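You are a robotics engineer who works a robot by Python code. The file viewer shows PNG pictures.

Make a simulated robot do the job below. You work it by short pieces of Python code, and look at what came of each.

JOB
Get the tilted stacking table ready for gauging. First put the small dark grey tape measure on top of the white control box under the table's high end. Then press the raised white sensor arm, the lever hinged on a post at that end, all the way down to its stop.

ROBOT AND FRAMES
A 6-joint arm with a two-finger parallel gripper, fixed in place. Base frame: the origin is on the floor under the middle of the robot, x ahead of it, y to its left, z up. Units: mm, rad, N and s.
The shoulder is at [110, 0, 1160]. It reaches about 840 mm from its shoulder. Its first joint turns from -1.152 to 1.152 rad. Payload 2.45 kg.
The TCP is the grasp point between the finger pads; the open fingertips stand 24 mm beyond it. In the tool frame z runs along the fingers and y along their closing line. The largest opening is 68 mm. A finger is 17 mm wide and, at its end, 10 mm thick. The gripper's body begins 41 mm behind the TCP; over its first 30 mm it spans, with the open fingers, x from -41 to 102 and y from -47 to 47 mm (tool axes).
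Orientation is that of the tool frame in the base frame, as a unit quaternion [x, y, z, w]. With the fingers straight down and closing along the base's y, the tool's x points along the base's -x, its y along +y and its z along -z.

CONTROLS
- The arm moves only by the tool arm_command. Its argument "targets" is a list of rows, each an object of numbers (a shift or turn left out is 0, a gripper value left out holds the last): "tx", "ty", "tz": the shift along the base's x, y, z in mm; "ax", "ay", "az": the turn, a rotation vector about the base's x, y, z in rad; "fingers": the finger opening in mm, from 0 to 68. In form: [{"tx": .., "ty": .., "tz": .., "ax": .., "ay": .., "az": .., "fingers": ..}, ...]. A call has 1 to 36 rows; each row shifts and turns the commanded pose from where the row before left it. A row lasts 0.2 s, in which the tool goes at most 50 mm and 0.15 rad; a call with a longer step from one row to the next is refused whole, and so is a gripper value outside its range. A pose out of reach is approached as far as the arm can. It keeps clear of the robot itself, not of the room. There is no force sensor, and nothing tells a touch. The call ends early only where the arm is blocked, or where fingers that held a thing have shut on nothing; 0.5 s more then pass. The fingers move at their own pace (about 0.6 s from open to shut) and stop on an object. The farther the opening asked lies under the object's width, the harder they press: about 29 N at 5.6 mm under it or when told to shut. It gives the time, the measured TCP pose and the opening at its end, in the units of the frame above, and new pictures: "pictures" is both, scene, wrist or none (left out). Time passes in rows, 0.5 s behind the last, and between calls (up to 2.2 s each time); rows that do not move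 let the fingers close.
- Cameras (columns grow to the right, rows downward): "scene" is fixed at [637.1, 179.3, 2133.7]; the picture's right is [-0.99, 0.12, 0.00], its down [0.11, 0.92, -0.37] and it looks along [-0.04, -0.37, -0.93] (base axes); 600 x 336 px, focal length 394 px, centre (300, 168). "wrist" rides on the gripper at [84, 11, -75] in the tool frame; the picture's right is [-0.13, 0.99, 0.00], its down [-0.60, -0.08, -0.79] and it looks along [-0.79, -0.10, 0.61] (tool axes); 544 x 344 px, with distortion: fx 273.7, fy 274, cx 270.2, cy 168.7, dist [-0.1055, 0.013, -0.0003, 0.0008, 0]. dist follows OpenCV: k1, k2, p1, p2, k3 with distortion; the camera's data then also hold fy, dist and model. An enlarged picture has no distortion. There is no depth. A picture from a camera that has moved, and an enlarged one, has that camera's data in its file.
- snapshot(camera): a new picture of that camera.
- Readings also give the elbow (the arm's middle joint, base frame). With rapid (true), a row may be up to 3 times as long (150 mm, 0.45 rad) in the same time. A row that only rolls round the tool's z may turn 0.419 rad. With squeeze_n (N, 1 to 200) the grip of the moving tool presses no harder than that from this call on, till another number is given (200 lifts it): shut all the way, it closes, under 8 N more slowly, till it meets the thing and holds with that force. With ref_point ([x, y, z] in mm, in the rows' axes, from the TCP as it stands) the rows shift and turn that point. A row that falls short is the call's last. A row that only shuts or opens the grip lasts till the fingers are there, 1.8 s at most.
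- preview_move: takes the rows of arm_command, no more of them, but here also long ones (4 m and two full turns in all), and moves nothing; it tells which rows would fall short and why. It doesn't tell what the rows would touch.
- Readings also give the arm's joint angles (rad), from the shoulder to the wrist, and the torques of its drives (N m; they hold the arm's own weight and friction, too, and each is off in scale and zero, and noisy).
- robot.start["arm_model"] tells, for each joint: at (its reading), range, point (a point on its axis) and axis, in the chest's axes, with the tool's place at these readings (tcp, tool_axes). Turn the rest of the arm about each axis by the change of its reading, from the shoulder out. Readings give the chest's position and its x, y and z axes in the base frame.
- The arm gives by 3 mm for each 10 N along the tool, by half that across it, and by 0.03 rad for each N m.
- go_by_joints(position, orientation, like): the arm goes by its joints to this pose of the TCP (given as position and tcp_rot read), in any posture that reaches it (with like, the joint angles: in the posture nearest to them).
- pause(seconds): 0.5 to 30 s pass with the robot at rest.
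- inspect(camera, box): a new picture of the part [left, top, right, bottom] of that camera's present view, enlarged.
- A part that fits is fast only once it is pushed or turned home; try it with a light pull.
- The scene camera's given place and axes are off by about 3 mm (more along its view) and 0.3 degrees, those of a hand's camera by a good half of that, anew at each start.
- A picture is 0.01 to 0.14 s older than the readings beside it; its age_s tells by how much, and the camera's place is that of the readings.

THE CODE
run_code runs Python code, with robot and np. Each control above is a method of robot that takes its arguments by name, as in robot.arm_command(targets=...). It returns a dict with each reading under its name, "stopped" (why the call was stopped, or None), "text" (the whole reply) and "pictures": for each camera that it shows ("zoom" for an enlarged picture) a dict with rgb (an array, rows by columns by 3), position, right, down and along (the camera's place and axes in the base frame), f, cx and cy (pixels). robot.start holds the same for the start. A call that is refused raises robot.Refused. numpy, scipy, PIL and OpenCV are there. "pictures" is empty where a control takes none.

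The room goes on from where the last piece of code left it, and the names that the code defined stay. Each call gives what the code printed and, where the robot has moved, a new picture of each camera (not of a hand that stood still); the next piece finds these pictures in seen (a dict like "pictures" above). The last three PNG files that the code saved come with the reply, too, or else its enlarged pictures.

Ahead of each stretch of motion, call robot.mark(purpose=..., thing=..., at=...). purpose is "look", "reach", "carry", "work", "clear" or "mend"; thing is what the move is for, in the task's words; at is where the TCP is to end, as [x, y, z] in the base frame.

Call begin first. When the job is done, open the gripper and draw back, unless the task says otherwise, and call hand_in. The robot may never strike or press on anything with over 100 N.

Request:
begin()

```text
The code runs in /workdir/runs/start0.
t: 0.0
position: [459.8, 36.3, 1370.0]
tcp_rot: [0.0, 1.0, 0.0, 0.001]
width: 68.1
joint angles: [-0.105, -0.045, 0.0, 1.497, -0.002, 1.688, 0.106]
joint torques: [0.22, -5.35, 0.0, -5.44, 0.05, 0.07, -0.04]
elbow: [126.0, 4.6, 1478.8]
chest position: [109.5, -1.0, 1160.1]
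chest axes: [[1.0, 0.0, 0.0], [0.0, 1.0, 0.0], [0.0, 0.0, 1.0]]
at 0 s; pictures: scene, wrist
```

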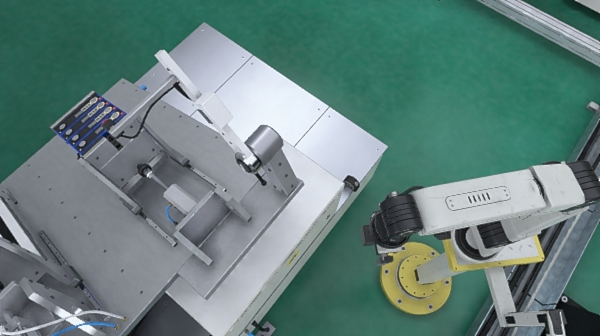

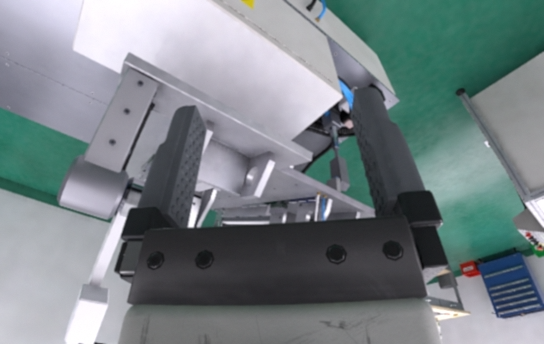

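```python
from PIL import Image
import json
s=robot.start
print({k:v for k,v in s.items() if k not in('pictures',)})
for k,p in s['pictures'].items():
    print(k,{a:b for a,b in p.items() if a!='rgb'})
Image.fromarray(s['pictures']['scene']['rgb']).resize((1800,1008),Image.LANCZOS).save('scene0.png')
r=robot.inspect(camera='scene',box=[300,140,400,220])
Image.fromarray(r['pictures']['zoom']['rgb']).save('z1.png')
print({a:b for a,b in r['pictures']['zoom'].items() if a!='rgb'},r['pictures']['zoom']['rgb'].shape)
r=robot.inspect(camera='scene',box=[130,30,330,220])
Image.fromarray(r['pictures']['zoom']['rgb']).save('z2.png')
```

```text
{'stopped': None, 'text': 't: 0.0\nposition: [459.8, 36.3, 1370.0]\ntcp_rot: [0.0, 1.0, 0.0, 0.001]\nwidth: 68.1\njoint angles: [-0.105, -0.045, 0.0, 1.497, -0.002, 1.688, 0.106]\njoint torques: [0.22, -5.35, 0.0, -5.44, 0.05, 0.07, -0.04]\nelbow: [126.0, 4.6, 1478.8]\nchest position: [109.5, -1.0, 1160.1]\nchest axes: [[1.0, 0.0, 0.0], [0.0, 1.0, 0.0], [0.0, 0.0, 1.0]]', 't': 0.0, 'position': [459.8, 36.3, 1370.0], 'tcp_rot': [0.0, 1.0, 0.0, 0.001], 'width': 68.1, 'joint angles': [-0.105, -0.045, 0.0, 1.497, -0.002, 1.688, 0.106], 'joint torques': [0.22, -5.35, 0.0, -5.44, 0.05, 0.07, -0.04], 'elbow': [126.0, 4.6, 1478.8], 'chest position': [109.5, -1.0, 1160.1], 'chest axes': [[1.0, 0.0, 0.0], [0.0, 1.0, 0.0], [0.0, 0.0, 1.0]], 'arm_model': {'at': [-0.10542, -0.0452, 0.0, 1.49784, -0.00087, 1.68738, 0.10594], 'range': [[-1.11701, 1.11701], [-0.31416, 2.70526], [0.0, 0.0], [0.03491, 2.56563], [-2.86234, 2.86234], [-2.00713, 2.00713], [-3.00197, 3.00197]], 'point': [[0.0, 0.0, -118.0], [0.0, 0.0, 0.0], [-4.3, -0.5, 94.9], [14.2, 1.5, 317.8], [119.3, 12.6, 359.2], [349.8, 37.0, 386.7], [349.9, 37.0, 320.7]], 'axis': [[0.0, 0.0, -1.0], [-0.1053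, 0.9944, 0.0], [0.0, 0.0, 0.0], [-0.1053, 0.9944, 0.0], [0.9875, 0.1046, 0.1179], [-0.1052, 0.9945, -0.0009], [0.0016, -0.0007, -1.0]], 'slides': [False, False, False, False, False, False, False], 'tcp': [350.1, 36.9, 209.7], 'tool_axes': [[-1.0, 0.0006, -0.0016], [0.0006, 1.0, -0.0007], [0.0016, -0.0007, -1.0]]}}
scene {'position': array([ 637.1,  179.3, 2133.7]), 'right': array([-0.9932,  0.1165,  0.    ]), 'down': array([ 0.1081,  0.9214, -0.3733]), 'along': array([-0.0435, -0.3708, -0.9277]), 'f': 394.4, 'cx': 300.0, 'cy': 168.0, 'age_s': 0.036}
wrist {'position': array([ 376.1,   48.1, 1443.4]), 'right': array([ 0.1289,  0.9916, -0.0014]), 'down': array([ 0.6021, -0.0771,  0.7947]), 'along': array([ 0.788 , -0.1033, -0.607 ]), 'f': 273.7, 'cx': 270.2, 'cy': 168.7, 'fy': 274.0, 'dist': array([-0.1055,  0.013 , -0.0003,  0.0008,  0.    ]), 'model': 'radial', 'age_s': 0.032}
{'position': array([ 637.1,  179.3, 2133.7]), 'right': array([-0.9932,  0.1165,  0.    ]), 'down': array([ 0.1081,  0.9214, -0.3733]), 'along': array([-0.0435, -0.3708, -0.9277]), 'f': 1656.5, 'cx': 90.0, 'cy': 117.6, 'age_s': 0.036} (336, 600, 3)
at 0 s; pictures: scene0.png, z1.png, z2.png
```

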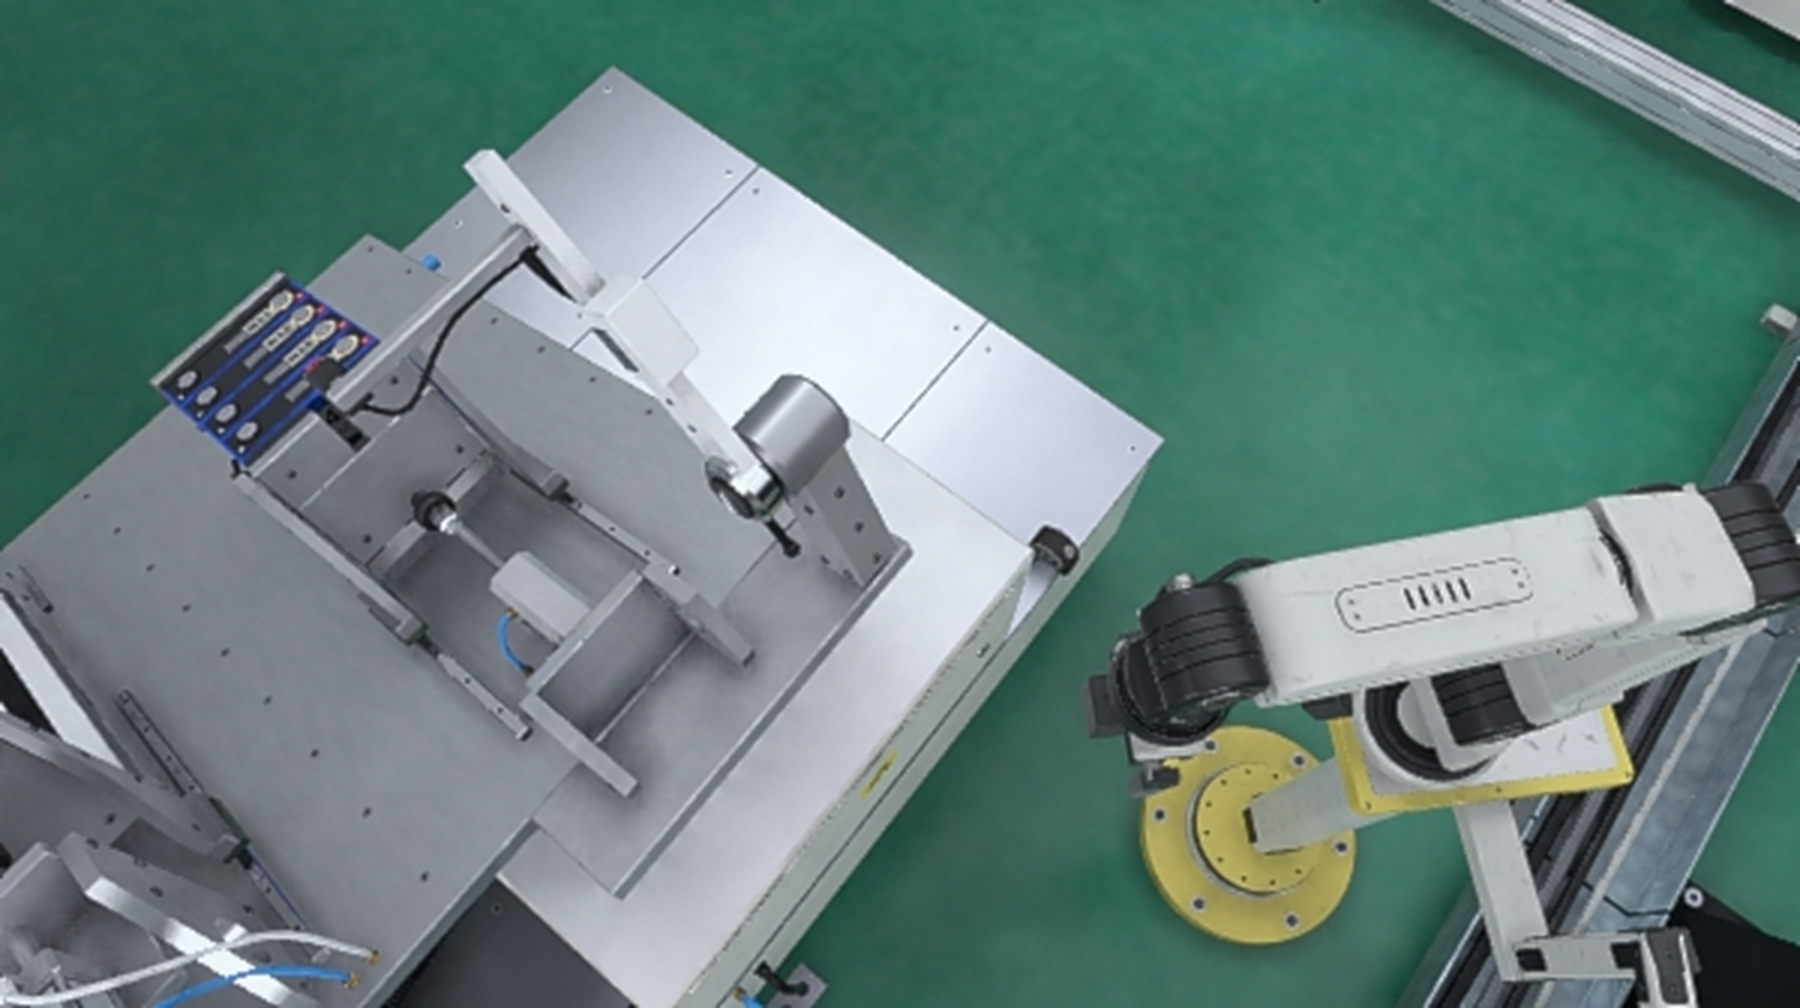

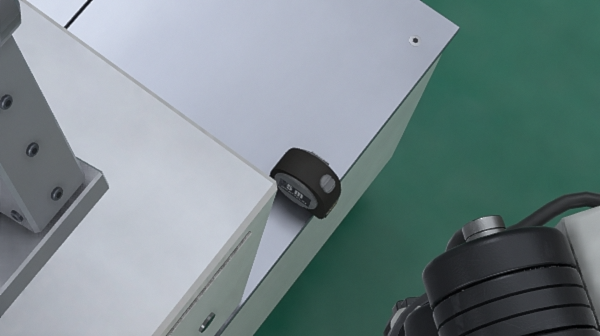

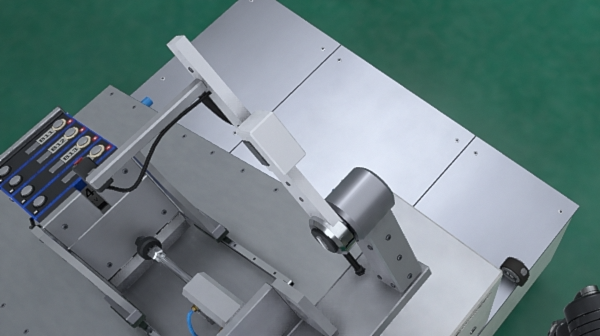

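```python
def zoom(cam,box,name=None,scale=2):
    r=robot.inspect(camera=cam,box=box)
    p=r['pictures']['zoom']
    if name:
        im=Image.fromarray(p['rgb']); im.resize((im.width*scale,im.height*scale),Image.LANCZOS).save(name)
    return p
Z={}
Z['tape']=zoom('scene',[326,170,376,198],'z1.png')
print({a:b for a,b in Z['tape'].items() if a!='rgb'})
W0=robot.start['pictures']['wrist']; S0=robot.start['pictures']['scene']
Image.fromarray(W0['rgb']).resize((544*3,344*3),Image.LANCZOS).save('w0.png')
Z['w1']=zoom('wrist',[0,0,272,172],'z2.png')
print({a:b for a,b in Z['w1'].items() if a!='rgb'})
```

```text
{'position': array([ 637.1,  179.3, 2133.7]), 'right': array([-0.9932,  0.1165,  0.    ]), 'down': array([ 0.1081,  0.9214, -0.3733]), 'along': array([-0.0435, -0.3708, -0.9277]), 'f': 4732.9, 'cx': -312.0, 'cy': -24.0, 'age_s': 0.036}
{'position': array([ 376.1,   48.1, 1443.4]), 'right': array([ 0.1289,  0.9916, -0.0014]), 'down': array([ 0.6021, -0.0771,  0.7947]), 'along': array([ 0.788 , -0.1033, -0.607 ]), 'f': 462.5, 'cx': 540.9, 'cy': 337.7, 'age_s': 0.032}
at 0 s; pictures: z1.png, w0.png, z2.png
```

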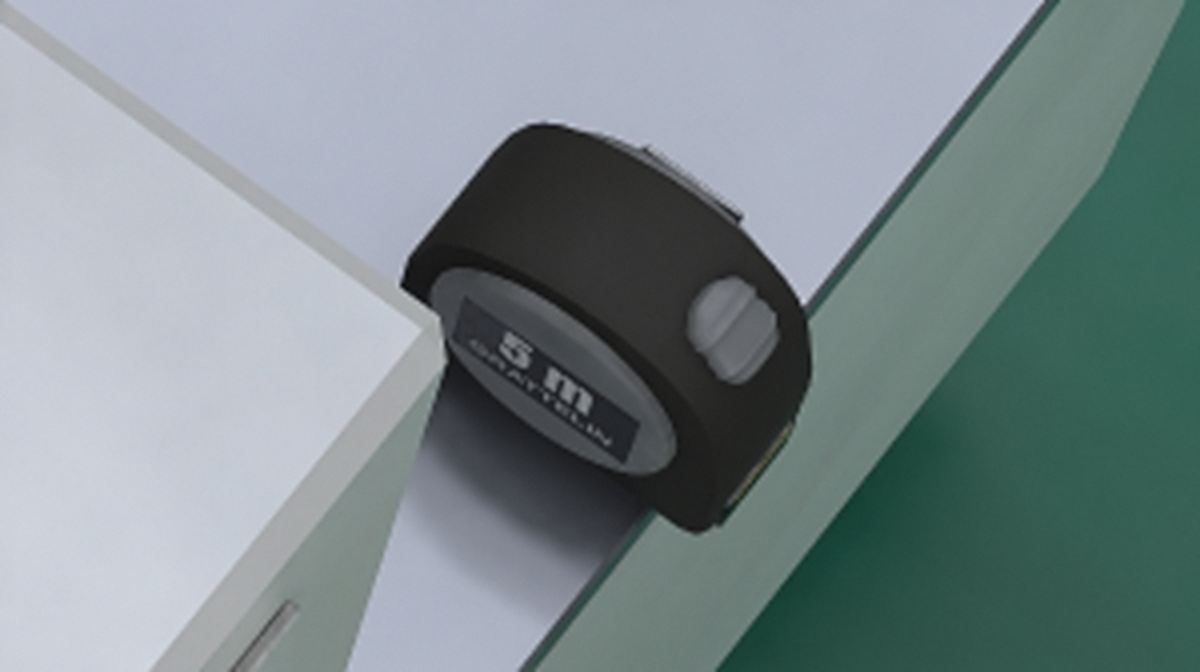

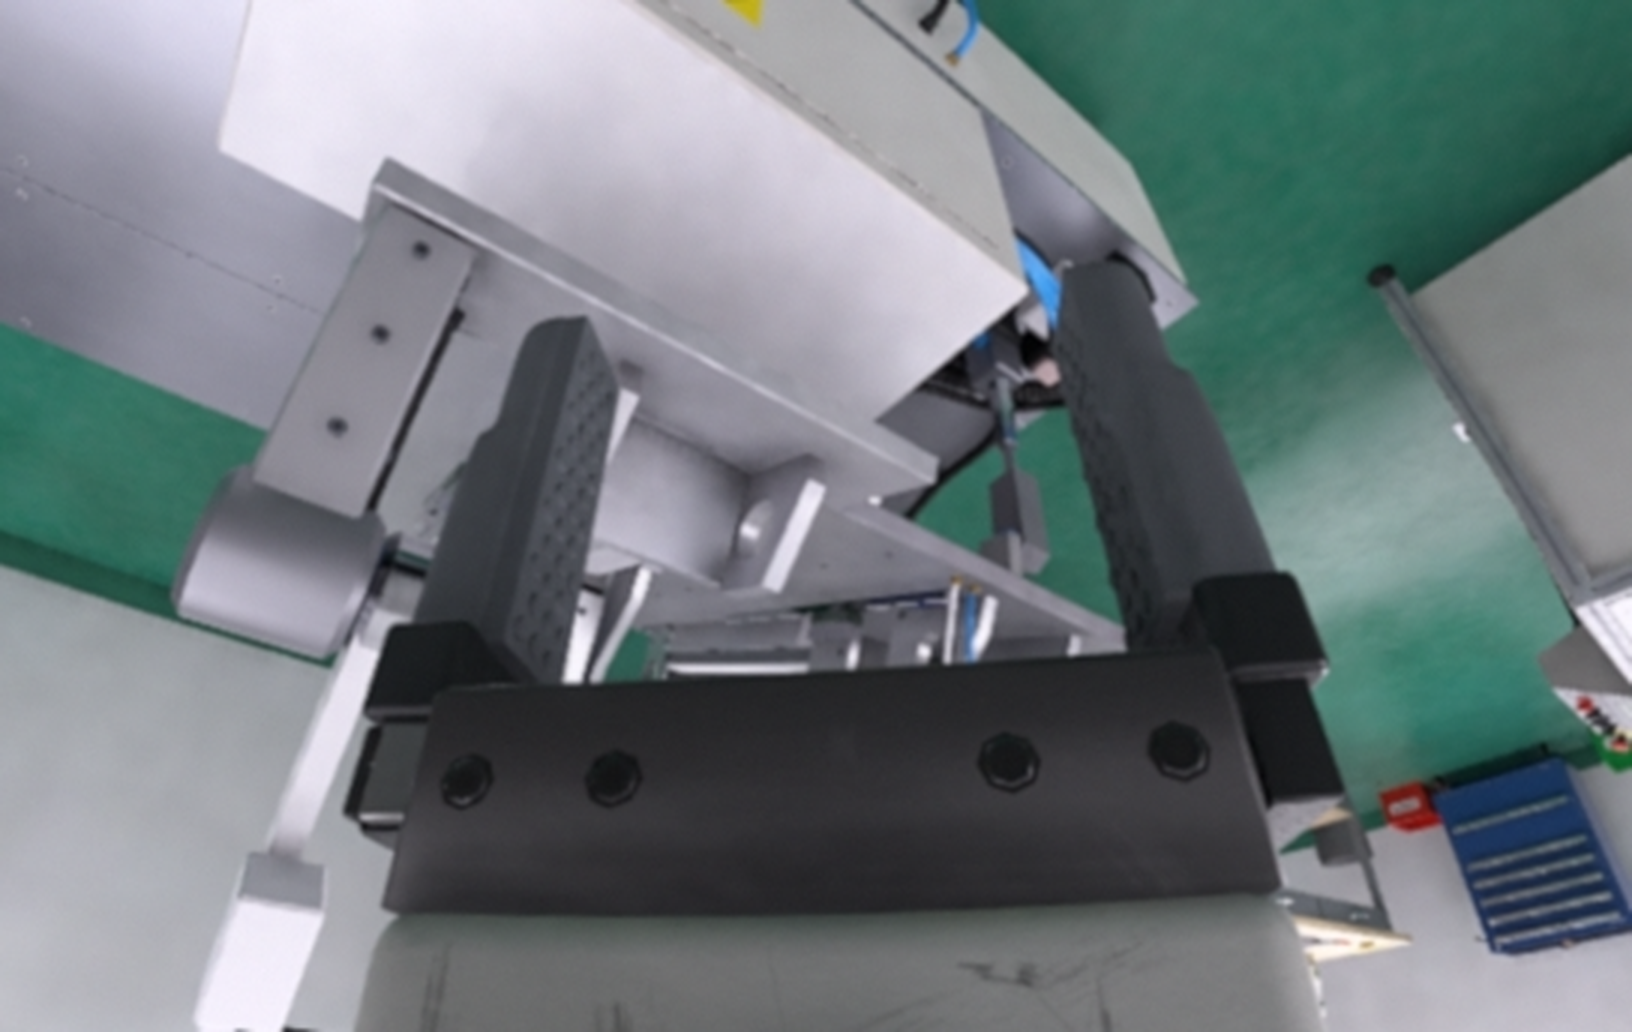

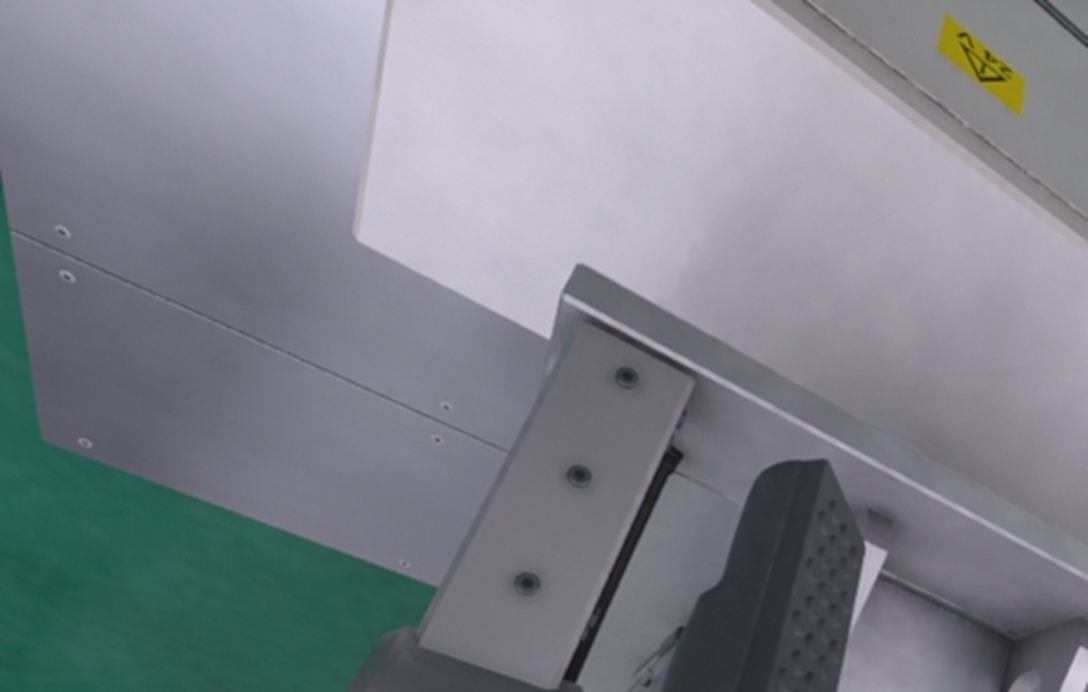

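```python
import cv2
from scipy.spatial.transform import Rotation as R
np.set_printoptions(precision=1,suppress=True)
def ray(p,u,v,sc=1):
    u=(u+0.5)/sc-0.5; v=(v+0.5)/sc-0.5
    if 'dist' in p:
        K=np.array([[p['f'],0,p['cx']],[0,p.get('fy',p['f']),p['cy']],[0,0,1]])
        x,y=cv2.undistortPointsIter(np.array([[[u,v]]],float),K,np.array(p['dist'],float),None,None,(3,100,1e-9))[0,0]
    else:
        x=(u-p['cx'])/p['f']; y=(v-p['cy'])/p['f']
    d=np.array(p['along'])+x*np.array(p['right'])+y*np.array(p['down'])
    return np.array(p['position'],float),d/np.linalg.norm(d)
def tri(*rays):
    A=np.zeros((3,3));b=np.zeros(3)
    for o,d in rays:
        M=np.eye(3)-np.outer(d,d);A+=M;b+=M@o
    X=np.linalg.solve(A,b)
    return X,[round(float(np.linalg.norm(np.cross(X-o,d))),1) for o,d in rays]
def onz(r,z):
    o,d=r; return o+d*(z-o[2])/d[2]
def proj(p,X,sc=1):
    X=np.atleast_2d(np.array(X,float))-np.array(p['position'])
    c=np.stack([X@np.array(p['right']),X@np.array(p['down']),X@np.array(p['along'])],1)
    x=c[:,0]/c[:,2];y=c[:,1]/c[:,2]
    if 'dist' in p:
        k1,k2,p1,p2,k3=p['dist'];r2=x*x+y*y;f=1+k1*r2+k2*r2*r2+k3*r2**3
        x,y=x*f+2*p1*x*y+p2*(r2+2*x*x),y*f+p1*(r2+2*y*y)+2*p2*x*y
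    u=p['cx']+p['f']*x;v=p['cy']+p.get('fy',p['f'])*y
    return np.stack([(u+.5)*sc-.5,(v+.5)*sc-.5],1)
w=Z['w1']
for n,a,b in [('post1',(626,377),(877,556)),('post2',(579,475),(860,527)),('post3',(527,583),(839,492)),
 ('d1',(62,231),(756,191)),('d2',(67,276),(729,173)),('d3',(85,442),(607,90)),('d4',(404,564),(458,223)),
 ('d1b',(62,231),(988,350)),('d2b',(67,276),(957,328)),('platecorner',(566,296),(901,538)),('platecornerlow',(580,265),(913,553))]:
    print(n,*tri(ray(w,*a,2),ray(S0,*b,3)))
Z['s2']=zoom('scene',[230,110,330,210],'z1.png')
Z['s3']=zoom('scene',[140,40,270,150],'z2.png')
Z['s4']=zoom('scene',[150,200,350,336],'z3.png')
```

```text
post1 [ 614.7 -204.1 1055.7] [2.6, 2.6]
post2 [ 627.7 -215.6 1110.6] [3.5, 3.5]
post3 [ 643.1 -231.  1162.4] [3.5, 3.5]
d1 [  732.1 -1092.1   467.3] [6.3, 6.3]
d2 [  775.  -1130.5   472.6] [6.3, 6.3]
d3 [  978.  -1334.6   471.4] [6.3, 6.3]
d4 [ 1233.4 -1079.2   475. ] [4.6, 4.6]
d1b [ 494.1 -380.4 1092.6] [15.5, 15.5]
d2b [ 518.7 -420.3 1073.1] [15.2, 15.2]
platecorner [ 588.1 -231.4 1022.9] [2.2, 2.2]
platecornerlow [ 577.1 -217.5 1017.8] [3.8, 3.8]
at 0 s; pictures: z1.png, z2.png, z3.png
```

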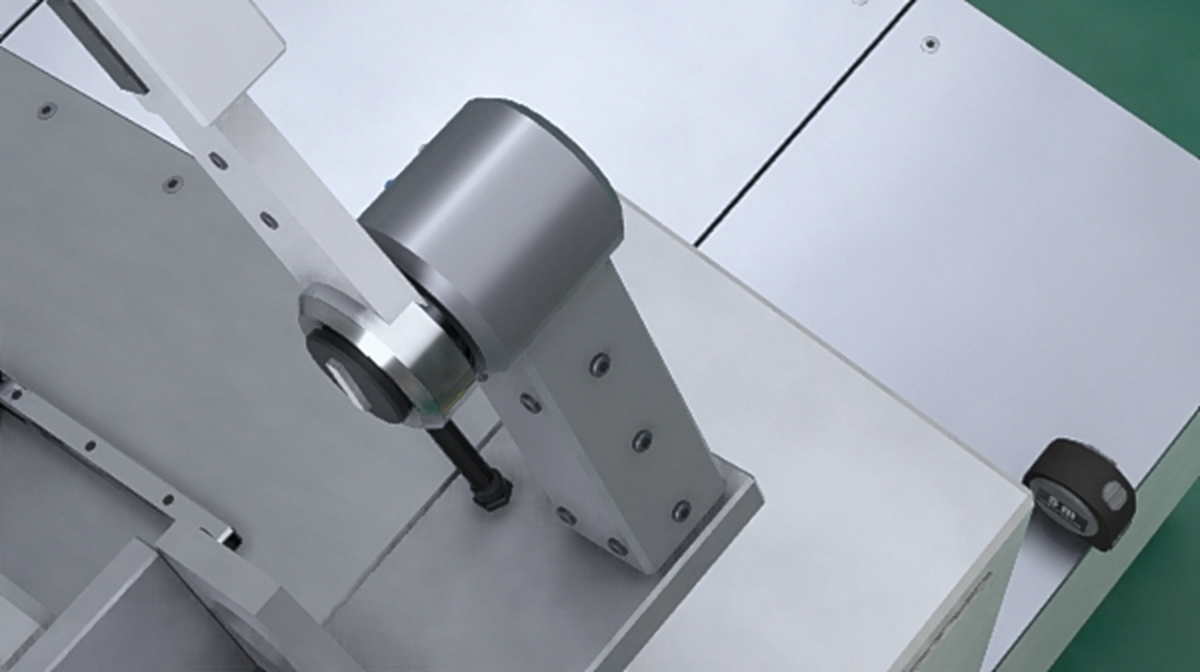

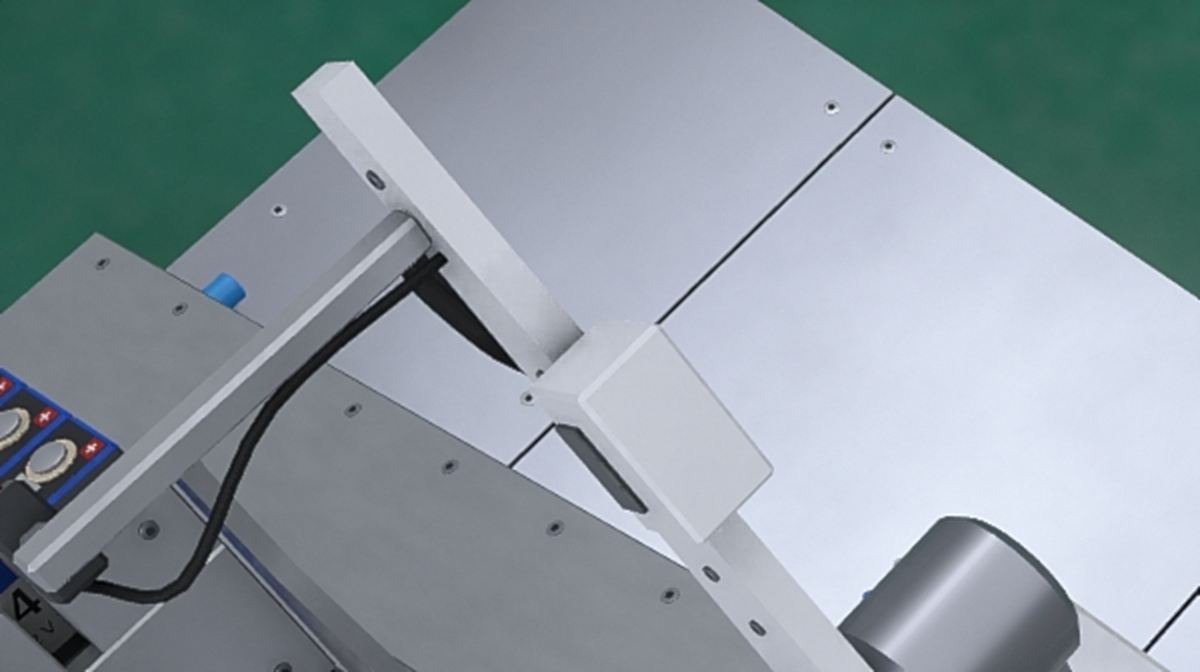

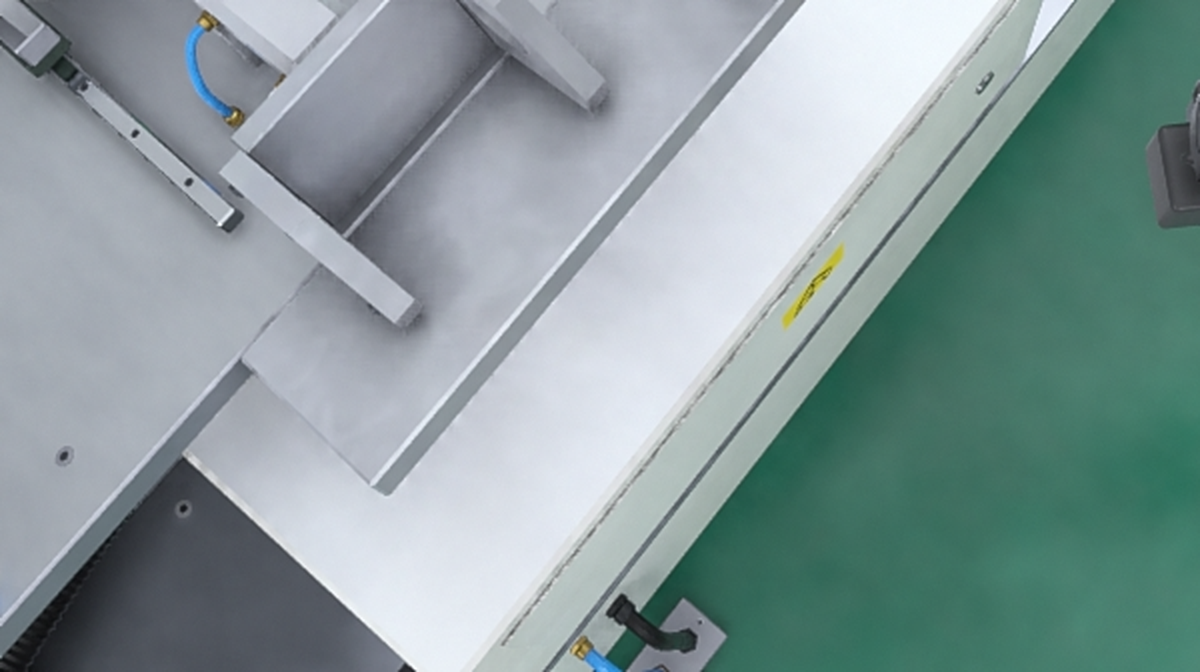

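```python
Z['w2']=zoom('wrist',[220,0,420,126],'z1.png')
Z['w3']=zoom('wrist',[20,130,200,344],'z2.png')
Z['s5']=zoom('scene',[150,266,275,336],'z3.png')
for k in Z: print(k,Z[k]['f'],Z[k]['cx'],Z[k]['cy'],Z[k]['rgb'].shape)
```

```text
tape 4732.9 -312.0 -24.0 (336, 600, 3)
w1 462.5 540.9 337.7 (346, 544, 3)
s2 1325.2 367.2 194.9 (336, 600, 3)
s3 1204.7 590.2 391.0 (336, 600, 3)
s4 974.4 423.5 -79.1 (336, 600, 3)
w2 680.6 136.5 452.2 (346, 544, 3)
w3 382.1 463.8 59.7 (346, 544, 3)
s5 1893.2 720.0 -470.4 (336, 600, 3)
at 0 s; pictures: z1.png, z2.png, z3.png
```

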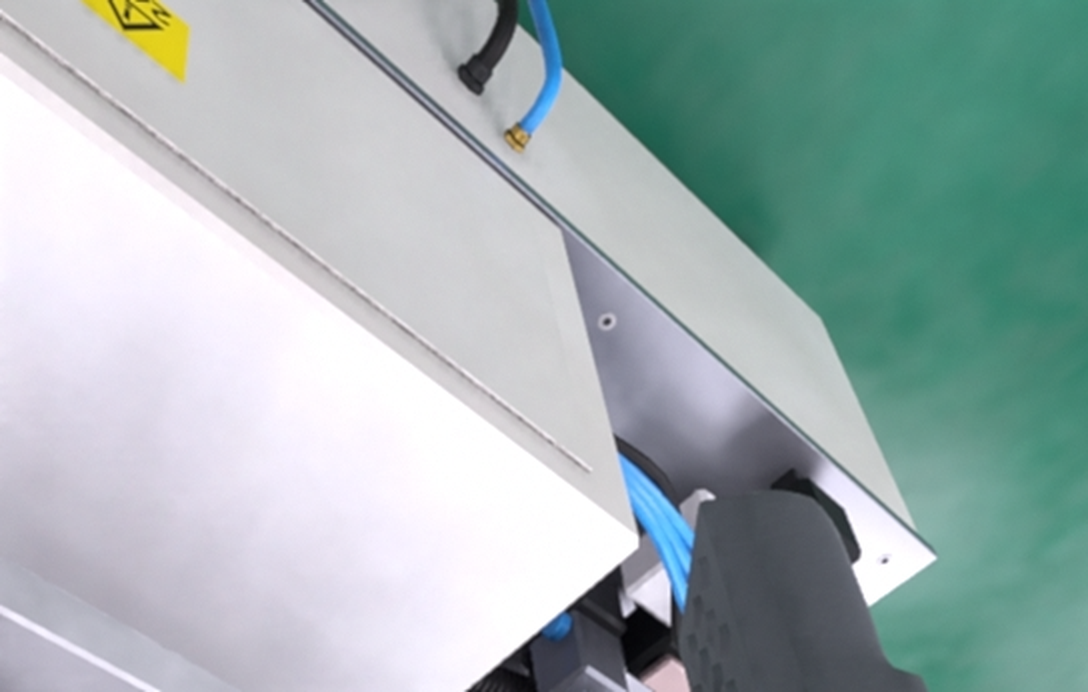

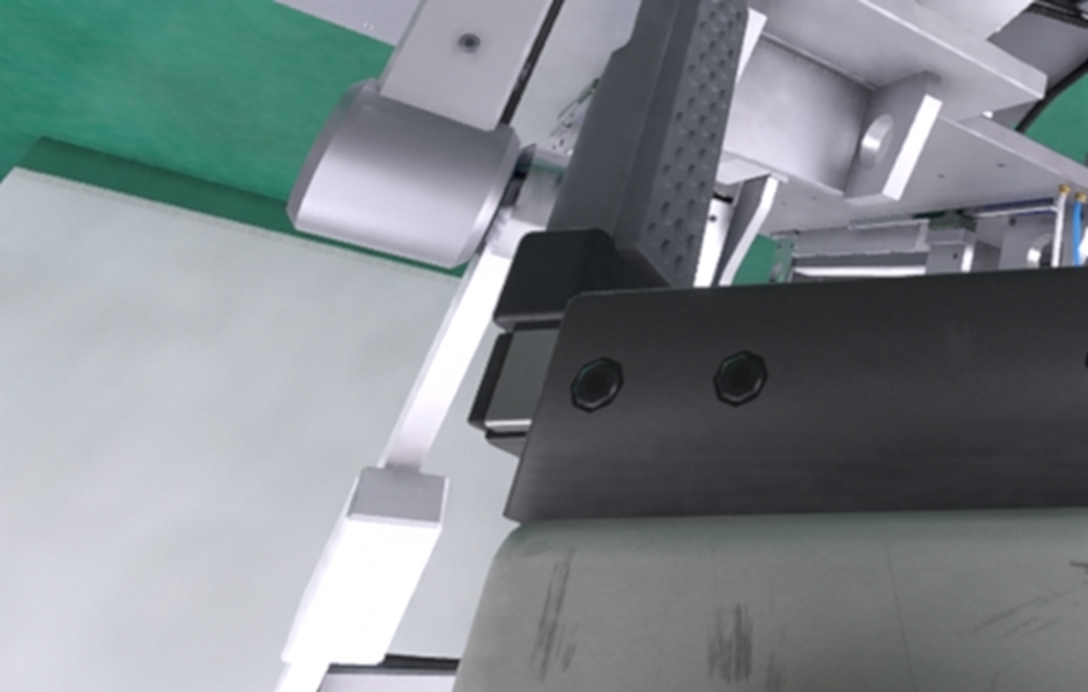

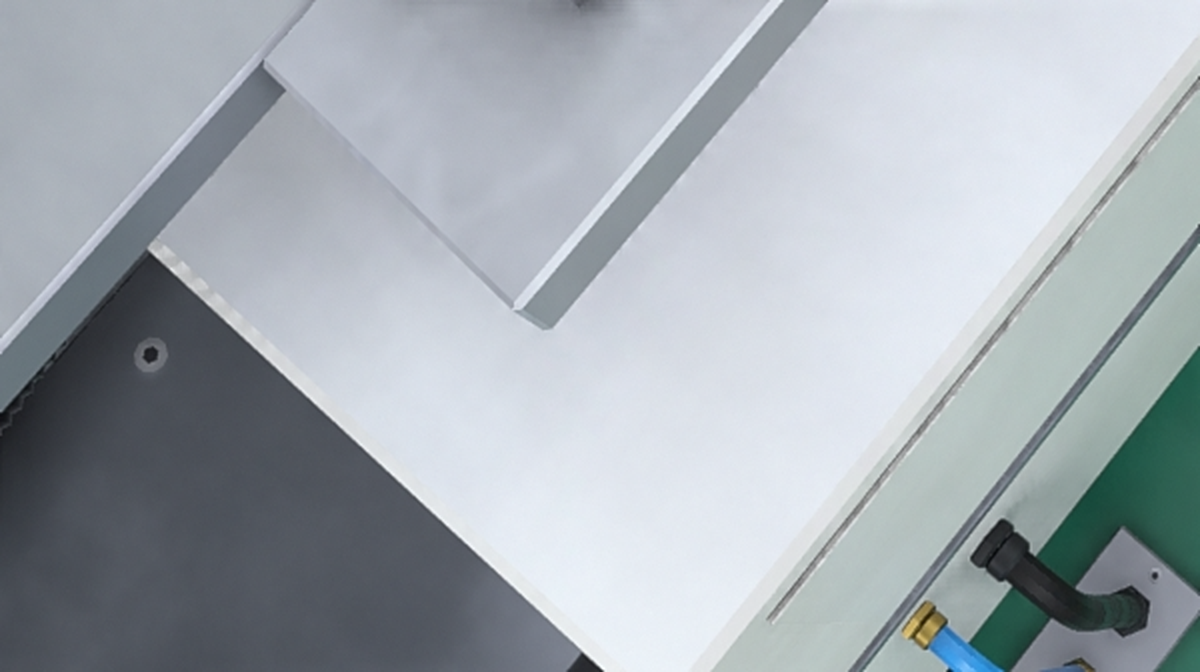

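```python
def isscene(p): return abs(p['position'][2]-2133.7)<1
_ray=ray;_proj=proj
def ray(p,u,v,sc=1):
    if isscene(p): return _ray(p,u+0.5*sc,v+0.5*sc,sc)
    return _ray(p,u,v,sc)
def proj(p,X,sc=1):
    return _proj(p,X,sc)-(0.5*sc if isscene(p) else 0)
def T(n,*obs):
    X,e=tri(*[ray(Z[k],u,v,2) for k,u,v in obs]); print(n,X,e); return X
P={}
P['post1']=T('post1',('w1',626,377),('s2',681,511))
P['post2']=T('post2',('w1',579,475),('s2',642,440))
P['post3']=T('post3',('w1',527,583),('s2',600,364))
T('d1',('w1',62,231),('s3',888,146));T('d2',('w1',67,276),('s3',831,107));T('d4',('w1',404,564),('s3',279,210));T('d5',('w1',437,439),('s3',528,398))
T('doorline end',('w2',591,470),('s5',772,622))
T('brass',('w2',516,138),('s5',925,624))
T('sticker',('w2',184,82),('s4',784,329))
T('sticker',('w1',937,48),('s4',843,244))
T('platecorner1',('w1',565,296),('s2',752,478))
T('platecorner1low',('w1',580,265),('s2',764,500))
T('platecorner2',('w3',1044,98),('s5',516,307))
T('platecorner2low',('w3',1046,72),('s5',549,328))
T('blk low -',('w3',349,514),('s3',772,468))
T('blk low +',('w3',441,523),('s3',699,541))
T('blk up -',('w3',284,660),('s3',657,324))
T('blk up +',('w3',383,660),('s3',580,399))
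for z in (780,800,820,840,860,880):
    print(z,'far -',onz(ray(Z['w1'],358,238,2),z),'near -',onz(ray(Z['tape'],424,330,2),z),'side s',onz(ray(Z['s2'],622,198,2),z),'side w',onz(ray(Z['w1'],393,2,2),z),'near +',onz(ray(Z['w2'],630,537,2),z),onz(ray(Z['s5'],660,705,2),z))
```

```text
post1 [ 614.1 -201.5 1057.3] [4.1, 4.1]
post2 [ 627.7 -215.2 1110.7] [3.8, 3.8]
post3 [ 641.1 -228.5 1164.5] [3.8, 3.8]
d1 [  728.9 -1081.    476.6] [6.6, 6.6]
d2 [  773.6 -1126.1   476.1] [6.4, 6.4]
d4 [ 1230.9 -1074.8   478. ] [5.4, 5.4]
d5 [1033.2 -879.4  468.3] [5.9, 5.9]
doorline end [857.5 165.6 780.7] [0.1, 0.1]
brass [860.7 169.  358.8] [0.9, 0.9]
sticker [659.2 -29.  700.4] [6.2, 6.2]
sticker [609.4 -82.5 698. ] [3.7, 3.7]
platecorner1 [ 580.8 -219.6 1038.5] [4.0, 4.0]
platecorner1low [ 575.8 -215.2 1020.8] [4.2, 4.2]
platecorner2 [ 880.9   79.8 1041. ] [0.2, 0.2]
platecorner2low [ 877.6   84.  1015.5] [0.4, 0.4]
blk low - [ 731.1 -265.2 1373.1] [3.1, 3.1]
blk low + [ 758.8 -238.7 1372.8] [2.8, 2.8]
blk up - [ 760.5 -294.2 1427.1] [2.7, 2.7]
blk up + [ 788.1 -267.3 1426.5] [2.0, 2.0]
780 far - [ 647.7 -521.5  780. ] near - [ 422.8 -281.8  780. ] side s [ 623.  -485.3  780. ] side w [ 517.9 -392.   780. ] near + [907.9 191.1 780. ] [895.4 186.5 780. ]
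800 far - [ 639.5 -504.3  800. ] near - [ 426.  -274.9  800. ] side s [ 623.2 -475.5  800. ] side w [ 513.6 -378.7  800. ] near + [891.8 186.8 800. ] [891.6 186.4 800. ]
820 far - [ 631.3 -487.2  820. ] near - [ 429.2 -268.1  820. ] side s [ 623.4 -465.7  820. ] side w [ 509.4 -365.5  820. ] near + [875.8 182.5 820. ] [887.7 186.3 820. ]
840 far - [ 623.1 -470.   840. ] near - [ 432.3 -261.3  840. ] side s [ 623.6 -455.8  840. ] side w [ 505.1 -352.2  840. ] near + [859.8 178.2 840. ] [883.9 186.2 840. ]
860 far - [ 614.9 -452.8  860. ] near - [ 435.5 -254.5  860. ] side s [ 623.9 -446.   860. ] side w [ 500.8 -338.9  860. ] near + [843.7 173.9 860. ] [880.1 186.1 860. ]
880 far - [ 606.7 -435.6  880. ] near - [ 438.7 -247.7  880. ] side s [ 624.1 -436.2  880. ] side w [ 496.5 -325.6  880. ] near + [827.7 169.6 880. ] [876.3 186.  880. ]
at 0 s; pictures: none, as the robot has not moved
```

```python
U=np.array([1,1,0])/2**.5; V=np.array([1,-1,0])/2**.5; ZZ=np.array([0,0,1.])
def uv(X): X=np.array(X); return np.array([X@U,X@V,X[2]])
def xy(u,v,z): return u*U+v*V+z*ZZ
def onu(r,u):
    o,d=r; return o+d*(u-o@U)/(d@U)
t=Z['tape']
for n,p in [('deck edge',(1045,0)),('deck edge',(520,670)),('bottom back',(402,287)),('bottom front',(700,535)),('bottom front far',(797,425))]:
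    print(n,uv(onz(ray(t,*p,2),474)))
print('label',uv(onz(ray(t,552,371,2),474+35)))
print('top',uv(onz(ray(t,610,235,2),474+70)), uv(onz(ray(t,560,290,2),474+70)),uv(onz(ray(t,660,175,2),474+70)))
print('deck corner',uv(onz(ray(S0,1163,440,3),474)),uv(onz(ray(S0,613,67,3),474)))
print('lever')
for n,k,p,u in [('tip top +','s3',(322,100),358),('tip top -','s3',(353,63),340),('tip bot +','s3',(292,95),358),('root top+','s2',(388,324),358),('root top-','s2',(412,302),340),('cap','s2',(352,380),375),('bolt','s2',(492,492),349),('cyl far top','s2',(545,115),245)]:
    print(n,uv(onu(ray(Z[k],*p,2),u)))
for n in P: print(n,uv(P[n]))
for X in [[ 731.1,-265.2,1373.1],[ 758.8,-238.7,1372.8],[ 760.5,-294.2,1427.1],[ 788.1,-267.3,1426.5]]: print(uv(X))
Z['s6']=zoom('scene',[225,140,285,190],'z1.png')
Z['s7']=zoom('scene',[40,80,200,200],'z2.png')
Z['s8']=zoom('scene',[350,150,600,336],'z3.png')
```

```text
deck edge [-134.3  484.6  474. ]
deck edge [ 34.5 485.  474. ]
bottom back [-12.5 545.9 474. ]
bottom front [ -7.2 474.2 474. ]
bottom front far [-35.9 472.5 474. ]
label [ -3.8 510.3 509. ]
top [-18.7 513.1 544. ] [ -4.7 514.1 544. ] [-33.6 512.8 544. ]
deck corner [-282.3  483.8  474. ] [-287.  1654.9  474. ]
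lever
tip top + [ 358.   854.7 1485.5]
tip top - [ 340.   860.3 1482.1]
tip bot + [ 358.   875.7 1471.4]
root top+ [ 358.   655.5 1257.9]
root top- [ 340.   663.2 1234.8]
cap [ 375.   663.7 1224.8]
bolt [ 349.   631.6 1100.5]
cyl far top [ 245.   679.3 1222.2]
post1 [ 291.7  576.7 1057.3]
post2 [ 291.7  596.  1110.7]
post3 [ 291.8  614.9 1164.5]
[ 329.4  704.5 1373.1]
[ 367.8  705.3 1372.8]
[ 329.7  745.8 1427.1]
[ 368.3  746.3 1426.5]
at 0 s; pictures: z1.png, z2.png, z3.png
```

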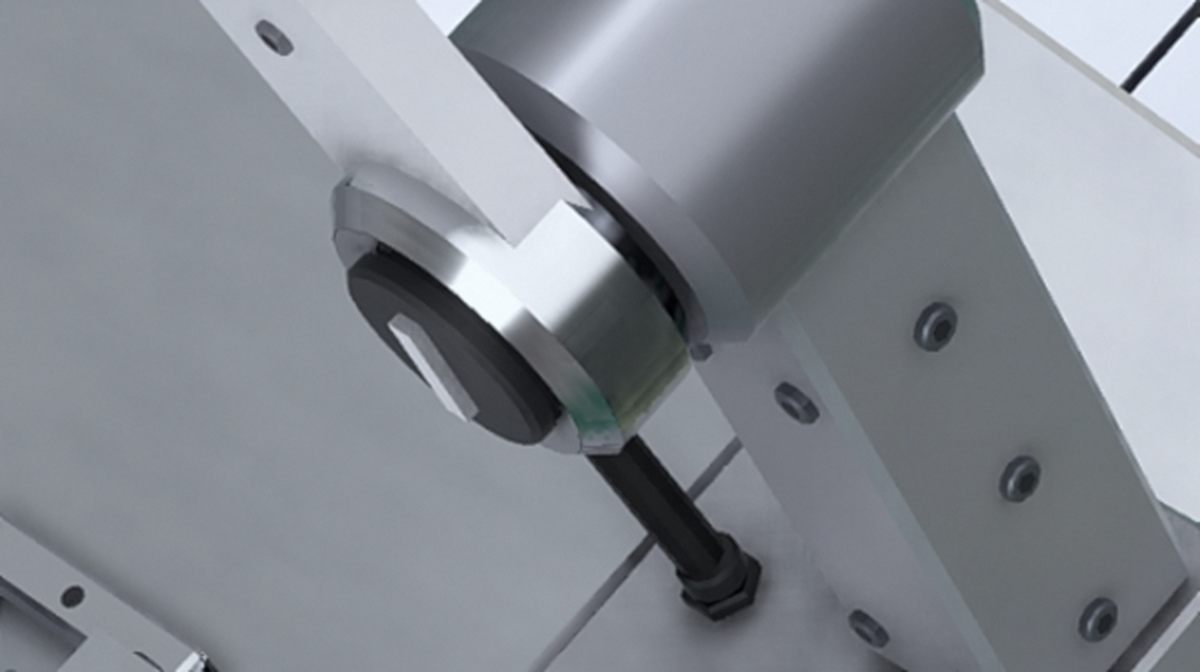

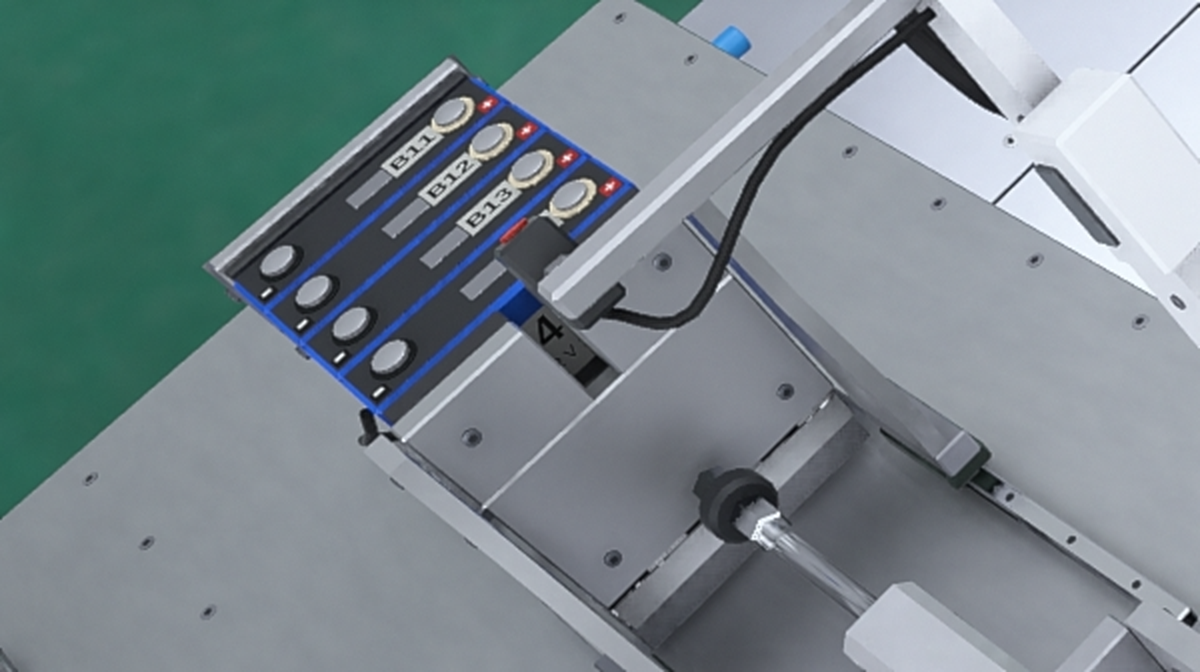

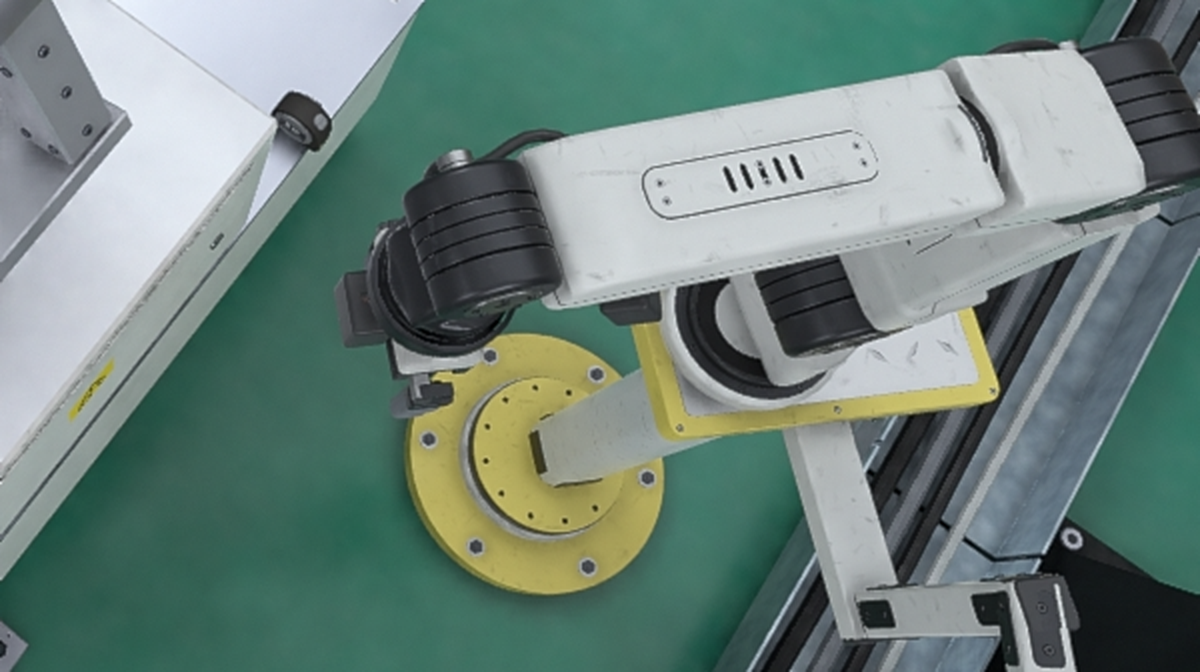

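```python
from scipy.interpolate import CubicSpline, PchipInterpolator
a=uv(onz(ray(t,465,295,2),520));b=uv(onz(ray(t,641,428,2),520));print(a,b,np.degrees(np.arctan2(a[0]-b[0],a[1]-b[1])))
R0=R.from_quat([0,1,0,0])
def ori(yaw,lean=0,roll=0):
    # yaw deg about z; lean deg: fingers swing from straight down outward along the heading
    return R.from_euler('z',yaw,degrees=True)*R.from_euler('y',-lean,degrees=True)*R0*R.from_euler('z',roll,degrees=True)
cur={'p':np.array(robot.start['position']),'r':R.from_quat(robot.start['tcp_rot'])}
def plan(wps,step=42,astep=0.12,n=None,start=None):
    st=start or cur
    ps=np.array([st['p']]+[w[0] for w in wps]); rs=[st['r']]+[w[1] for w in wps]
    rv=np.array([(r*st['r'].inv()).as_rotvec() for r in rs])
    d=np.maximum(np.linalg.norm(np.diff(ps,axis=0),axis=1)/step,np.linalg.norm(np.diff(rv,axis=0),axis=1)/astep)
    s=np.r_[0,np.cumsum(d)]
    M=np.array([U,V,ZZ])
    fp=PchipInterpolator(s,ps@M.T);fr=PchipInterpolator(s,rv)
    ss=np.linspace(0,s[-1],1000)
    L=np.r_[0,np.cumsum(np.maximum(np.linalg.norm(np.diff(fp(ss),axis=0),axis=1)/step,np.linalg.norm(np.diff(fr(ss),axis=0),axis=1)/astep))]
    n=n or int(np.ceil(L[-1]))+3
    wgt=np.array([min(1,(i+1)/4,(n-i)/4) for i in range(n)]); c=np.cumsum(wgt)/wgt.sum()*L[-1]
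    q=np.interp(c,L,ss)
    poses=[(fp(x)@M,R.from_rotvec(fr(x))*st['r']) for x in q]
    return poses
def rows_of(poses,fingers=None,start=None):
    st=start or cur
    p,r=st['p'],st['r'];out=[]
    for i,(pp,rr) in enumerate(poses):
        d=pp-p;a=(rr*r.inv()).as_rotvec()
        row=dict(tx=float(d[0]),ty=float(d[1]),tz=float(d[2]),ax=float(a[0]),ay=float(a[1]),az=float(a[2]))
        if fingers is not None:
            f=fingers[i] if hasattr(fingers,'__len__') else fingers
            if f is not None: row['fingers']=float(f)
        out.append(row);p,r=pp,rr
    return out
LOG=[]
def go(poses,fingers=None,pictures='both',**kw):
    res=robot.arm_command(targets=rows_of(poses,fingers),pictures=pictures,**kw)
    cur['p'],cur['r']=poses[-1]
    LOG.append(res)
    print(res['text']);print('stopped',res['stopped'],'uvz',uv(res['position']),'cmd',uv(cur['p']),'rot err deg',np.degrees((R.from_quat(res['tcp_rot'])*cur['r'].inv()).as_rotvec()))
    return res
pl=plan([(xy(110,400,1020),ori(-35)),(xy(-18,455,640),ori(-48))])
print(len(pl))
pv=robot.preview_move(targets=rows_of(pl+[(xy(-20,510,590),ori(-48)),(xy(-20,510,510),ori(-48))]))
print(pv)
am=robot.start['arm_model'];CH=np.array(robot.start['chest position'])
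def fk(q):
    pts=np.array(am['point']+[am['tcp']],float);ax=np.array(am['axis'],float);Rt=np.array(am['tool_axes']).T
    for i in range(7):
        if np.linalg.norm(ax[i])<.5: continue
        Rm=R.from_rotvec(ax[i]/np.linalg.norm(ax[i])*(q[i]-am['at'][i])).as_matrix()
        pts[i+1:]=(pts[i+1:]-pts[i])@Rm.T+pts[i];ax[i+1:]=ax[i+1:]@Rm.T;Rt=Rm@Rt
    return pts+CH,R.from_matrix(Rt),ax
from scipy.optimize import least_squares
IDX=[0,1,3,4,5,6];RG=np.array(am['range'])
def ik(p,r,q0):
    def f(x):
        q=np.zeros(7);q[IDX]=x;pts,Rt,_=fk(q)
        return np.r_[pts[-1]-p,200*(Rt*r.inv()).as_rotvec()]
    s=least_squares(f,np.clip(np.array(q0)[IDX],RG[IDX,0]+1e-4,RG[IDX,1]-1e-4),bounds=(RG[IDX,0],RG[IDX,1]))
    q=np.zeros(7);q[IDX]=s.x;return q,np.linalg.norm(s.fun)
def sim(poses,q,every=1):
    for i,(p,r) in enumerate(poses):
        q,e=ik(p,r,q);pts=fk(q)[0]
        if i%every==0 or i==len(poses)-1: print(i,'tcp',uv(p),'q',np.round(q,2).tolist(),'e %.1f'%e,'elb',uv(pts[3]),'wr',uv(pts[5]))
    return q
q=sim(pl+[(xy(-20,510,590),ori(-48)),(xy(-20,510,510),ori(-48))],am['at'],2)
```

```text
[ -2.  529.9 520. ] [ -1.  490.1 520. ] -1.4355179132014961
24
{'stopped': None, 'text': 'every row is in reach', 'every row is in reach': '', 'pictures': {}}
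0 tcp [ 344.3  302.2 1362.9] q [-0.09, -0.06, 0.0, 1.53, -0.0, 1.67, 0.11] e 0.0 elb [  84.2   84.4 1478.1] wr [ 344.   301.9 1539.9]
2 tcp [ 312.1  315.5 1326.6] q [0.0, -0.12, 0.0, 1.7, -0.0, 1.56, 0.1] e 0.0 elb [  70.    71.4 1478.1] wr [ 311.9  315.3 1503.6]
4 tcp [ 262.8  336.  1266.5] q [0.16, -0.17, 0.0, 1.92, 0.0, 1.39, 0.08] e 0.0 elb [  62.1   57.9 1477.2] wr [ 262.7  335.8 1443.5]
6 tcp [ 216.4  355.3 1203.7] q [0.32, -0.15, 0.0, 2.09, 0.0, 1.2, 0.04] e 0.0 elb [  67.6   60.  1477.6] wr [ 216.4  355.2 1380.7]
8 tcp [ 173.5  373.2 1138.2] q [0.47, -0.07, 0.0, 2.21, 0.0, 0.99, -0.0] e 0.0 elb [  78.9   84.8 1478.1] wr [ 173.5  373.2 1315.2]
10 tcp [ 134.6  389.6 1069.8] q [0.6, 0.09, 0.0, 2.28, 0.0, 0.77, -0.04] e 0.0 elb [  87.1  134.2 1473.1] wr [ 134.6  389.6 1246.8]
12 tcp [100.2 404.2 998.6] q [0.71, 0.31, 0.0, 2.28, -0.0, 0.55, -0.08] e 0.0 elb [  85.6  201.  1453.4] wr [ 100.2  404.1 1175.6]
14 tcp [ 69.1 417.4 925.7] q [0.81, 0.56, 0.0, 2.23, -0.0, 0.36, -0.12] e 0.0 elb [  72.4  269.9 1413.9] wr [  69.1  417.4 1102.7]
16 tcp [ 41.  429.4 851.3] q [0.89, 0.81, 0.0, 2.11, -0.0, 0.22, -0.14] e 0.0 elb [  51.4  326.8 1356.9] wr [  41.   429.4 1028.3]
18 tcp [ 16.2 440.1 775.6] q [0.95, 1.06, 0.0, 1.94, -0.0, 0.14, -0.16] e 0.0 elb [  28.7  365.2 1288.6] wr [ 16.2 440.  952.6]
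20 tcp [ -4.9 449.2 698.6] q [1.0, 1.31, 0.0, 1.72, -0.0, 0.11, -0.18] e 0.0 elb [   9.4  384.4 1213.6] wr [ -4.9 449.2 875.6]
22 tcp [-16.  454.1 649.8] q [1.03, 1.47, 0.0, 1.56, -0.0, 0.12, -0.19] e 0.0 elb [   0.6  387.  1164.2] wr [-16.  454.1 826.8]
24 tcp [-20. 510. 590.] q [1.01, 1.72, 0.0, 1.11, -0.0, 0.31, -0.17] e 0.0 elb [   9.2  379.7 1084.5] wr [-20. 510. 767.]
25 tcp [-20. 510. 510.] q [1.01, 2.08, 0.0, 0.6, -0.0, 0.47, -0.17] e 0.0 elb [ 19.3 334.6 980.8] wr [-20. 510. 687.]
at 0 s; pictures: scene, wrist
```

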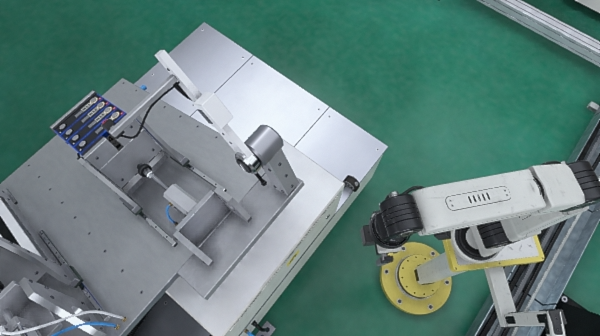

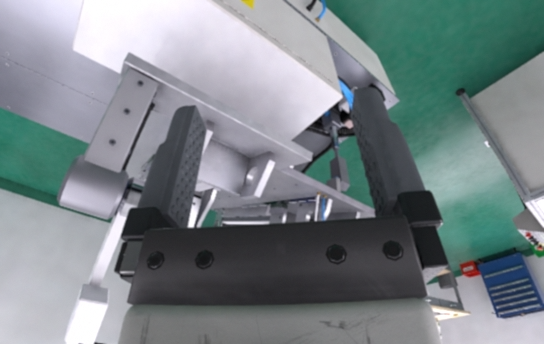

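```python
pl=plan([(xy(110,400,1020),ori(-35)),(xy(-18,455,640),ori(-46.5))])
robot.mark(purpose='reach',thing='tape measure',at=xy(-20,510,516).tolist())
r1=go(pl[:13],68)
W1=r1['pictures']['wrist']
Z['a1']=zoom('wrist',[136,0,408,172],'z1.png')
Z['a2']=zoom('wrist',[0,0,272,172],'z2.png')
Z['a3']=zoom('wrist',[272,0,544,172],'z3.png')
```

```text
t: 3.1
position: [357.8, -214.4, 999.1]
tcp_rot: [0.31, 0.951, 0.003, -0.001]
width: 68.1
joint angles: [0.714, 0.307, 0.0, 2.281, 0.005, 0.557, -0.089]
joint torques: [-0.2, -7.42, -0.04, -3.28, -0.05, 0.1, -0.01]
elbow: [202.4, -78.6, 1452.6]
joints allow a turn about the tool's z of: [2.967, -2.793]
chest position: [109.5, -1.0, 1160.1]
chest axes: [[1.0, 0.0, 0.0], [0.0, 1.0, 0.0], [0.0, 0.0, 1.0]]
stopped None uvz [101.4 404.6 999.1] cmd [100.2 404.2 998.6] rot err deg [ 0.4  0.  -0.1]
at 3 s; pictures: scene, wrist, z1.png, z2.png, z3.png
```

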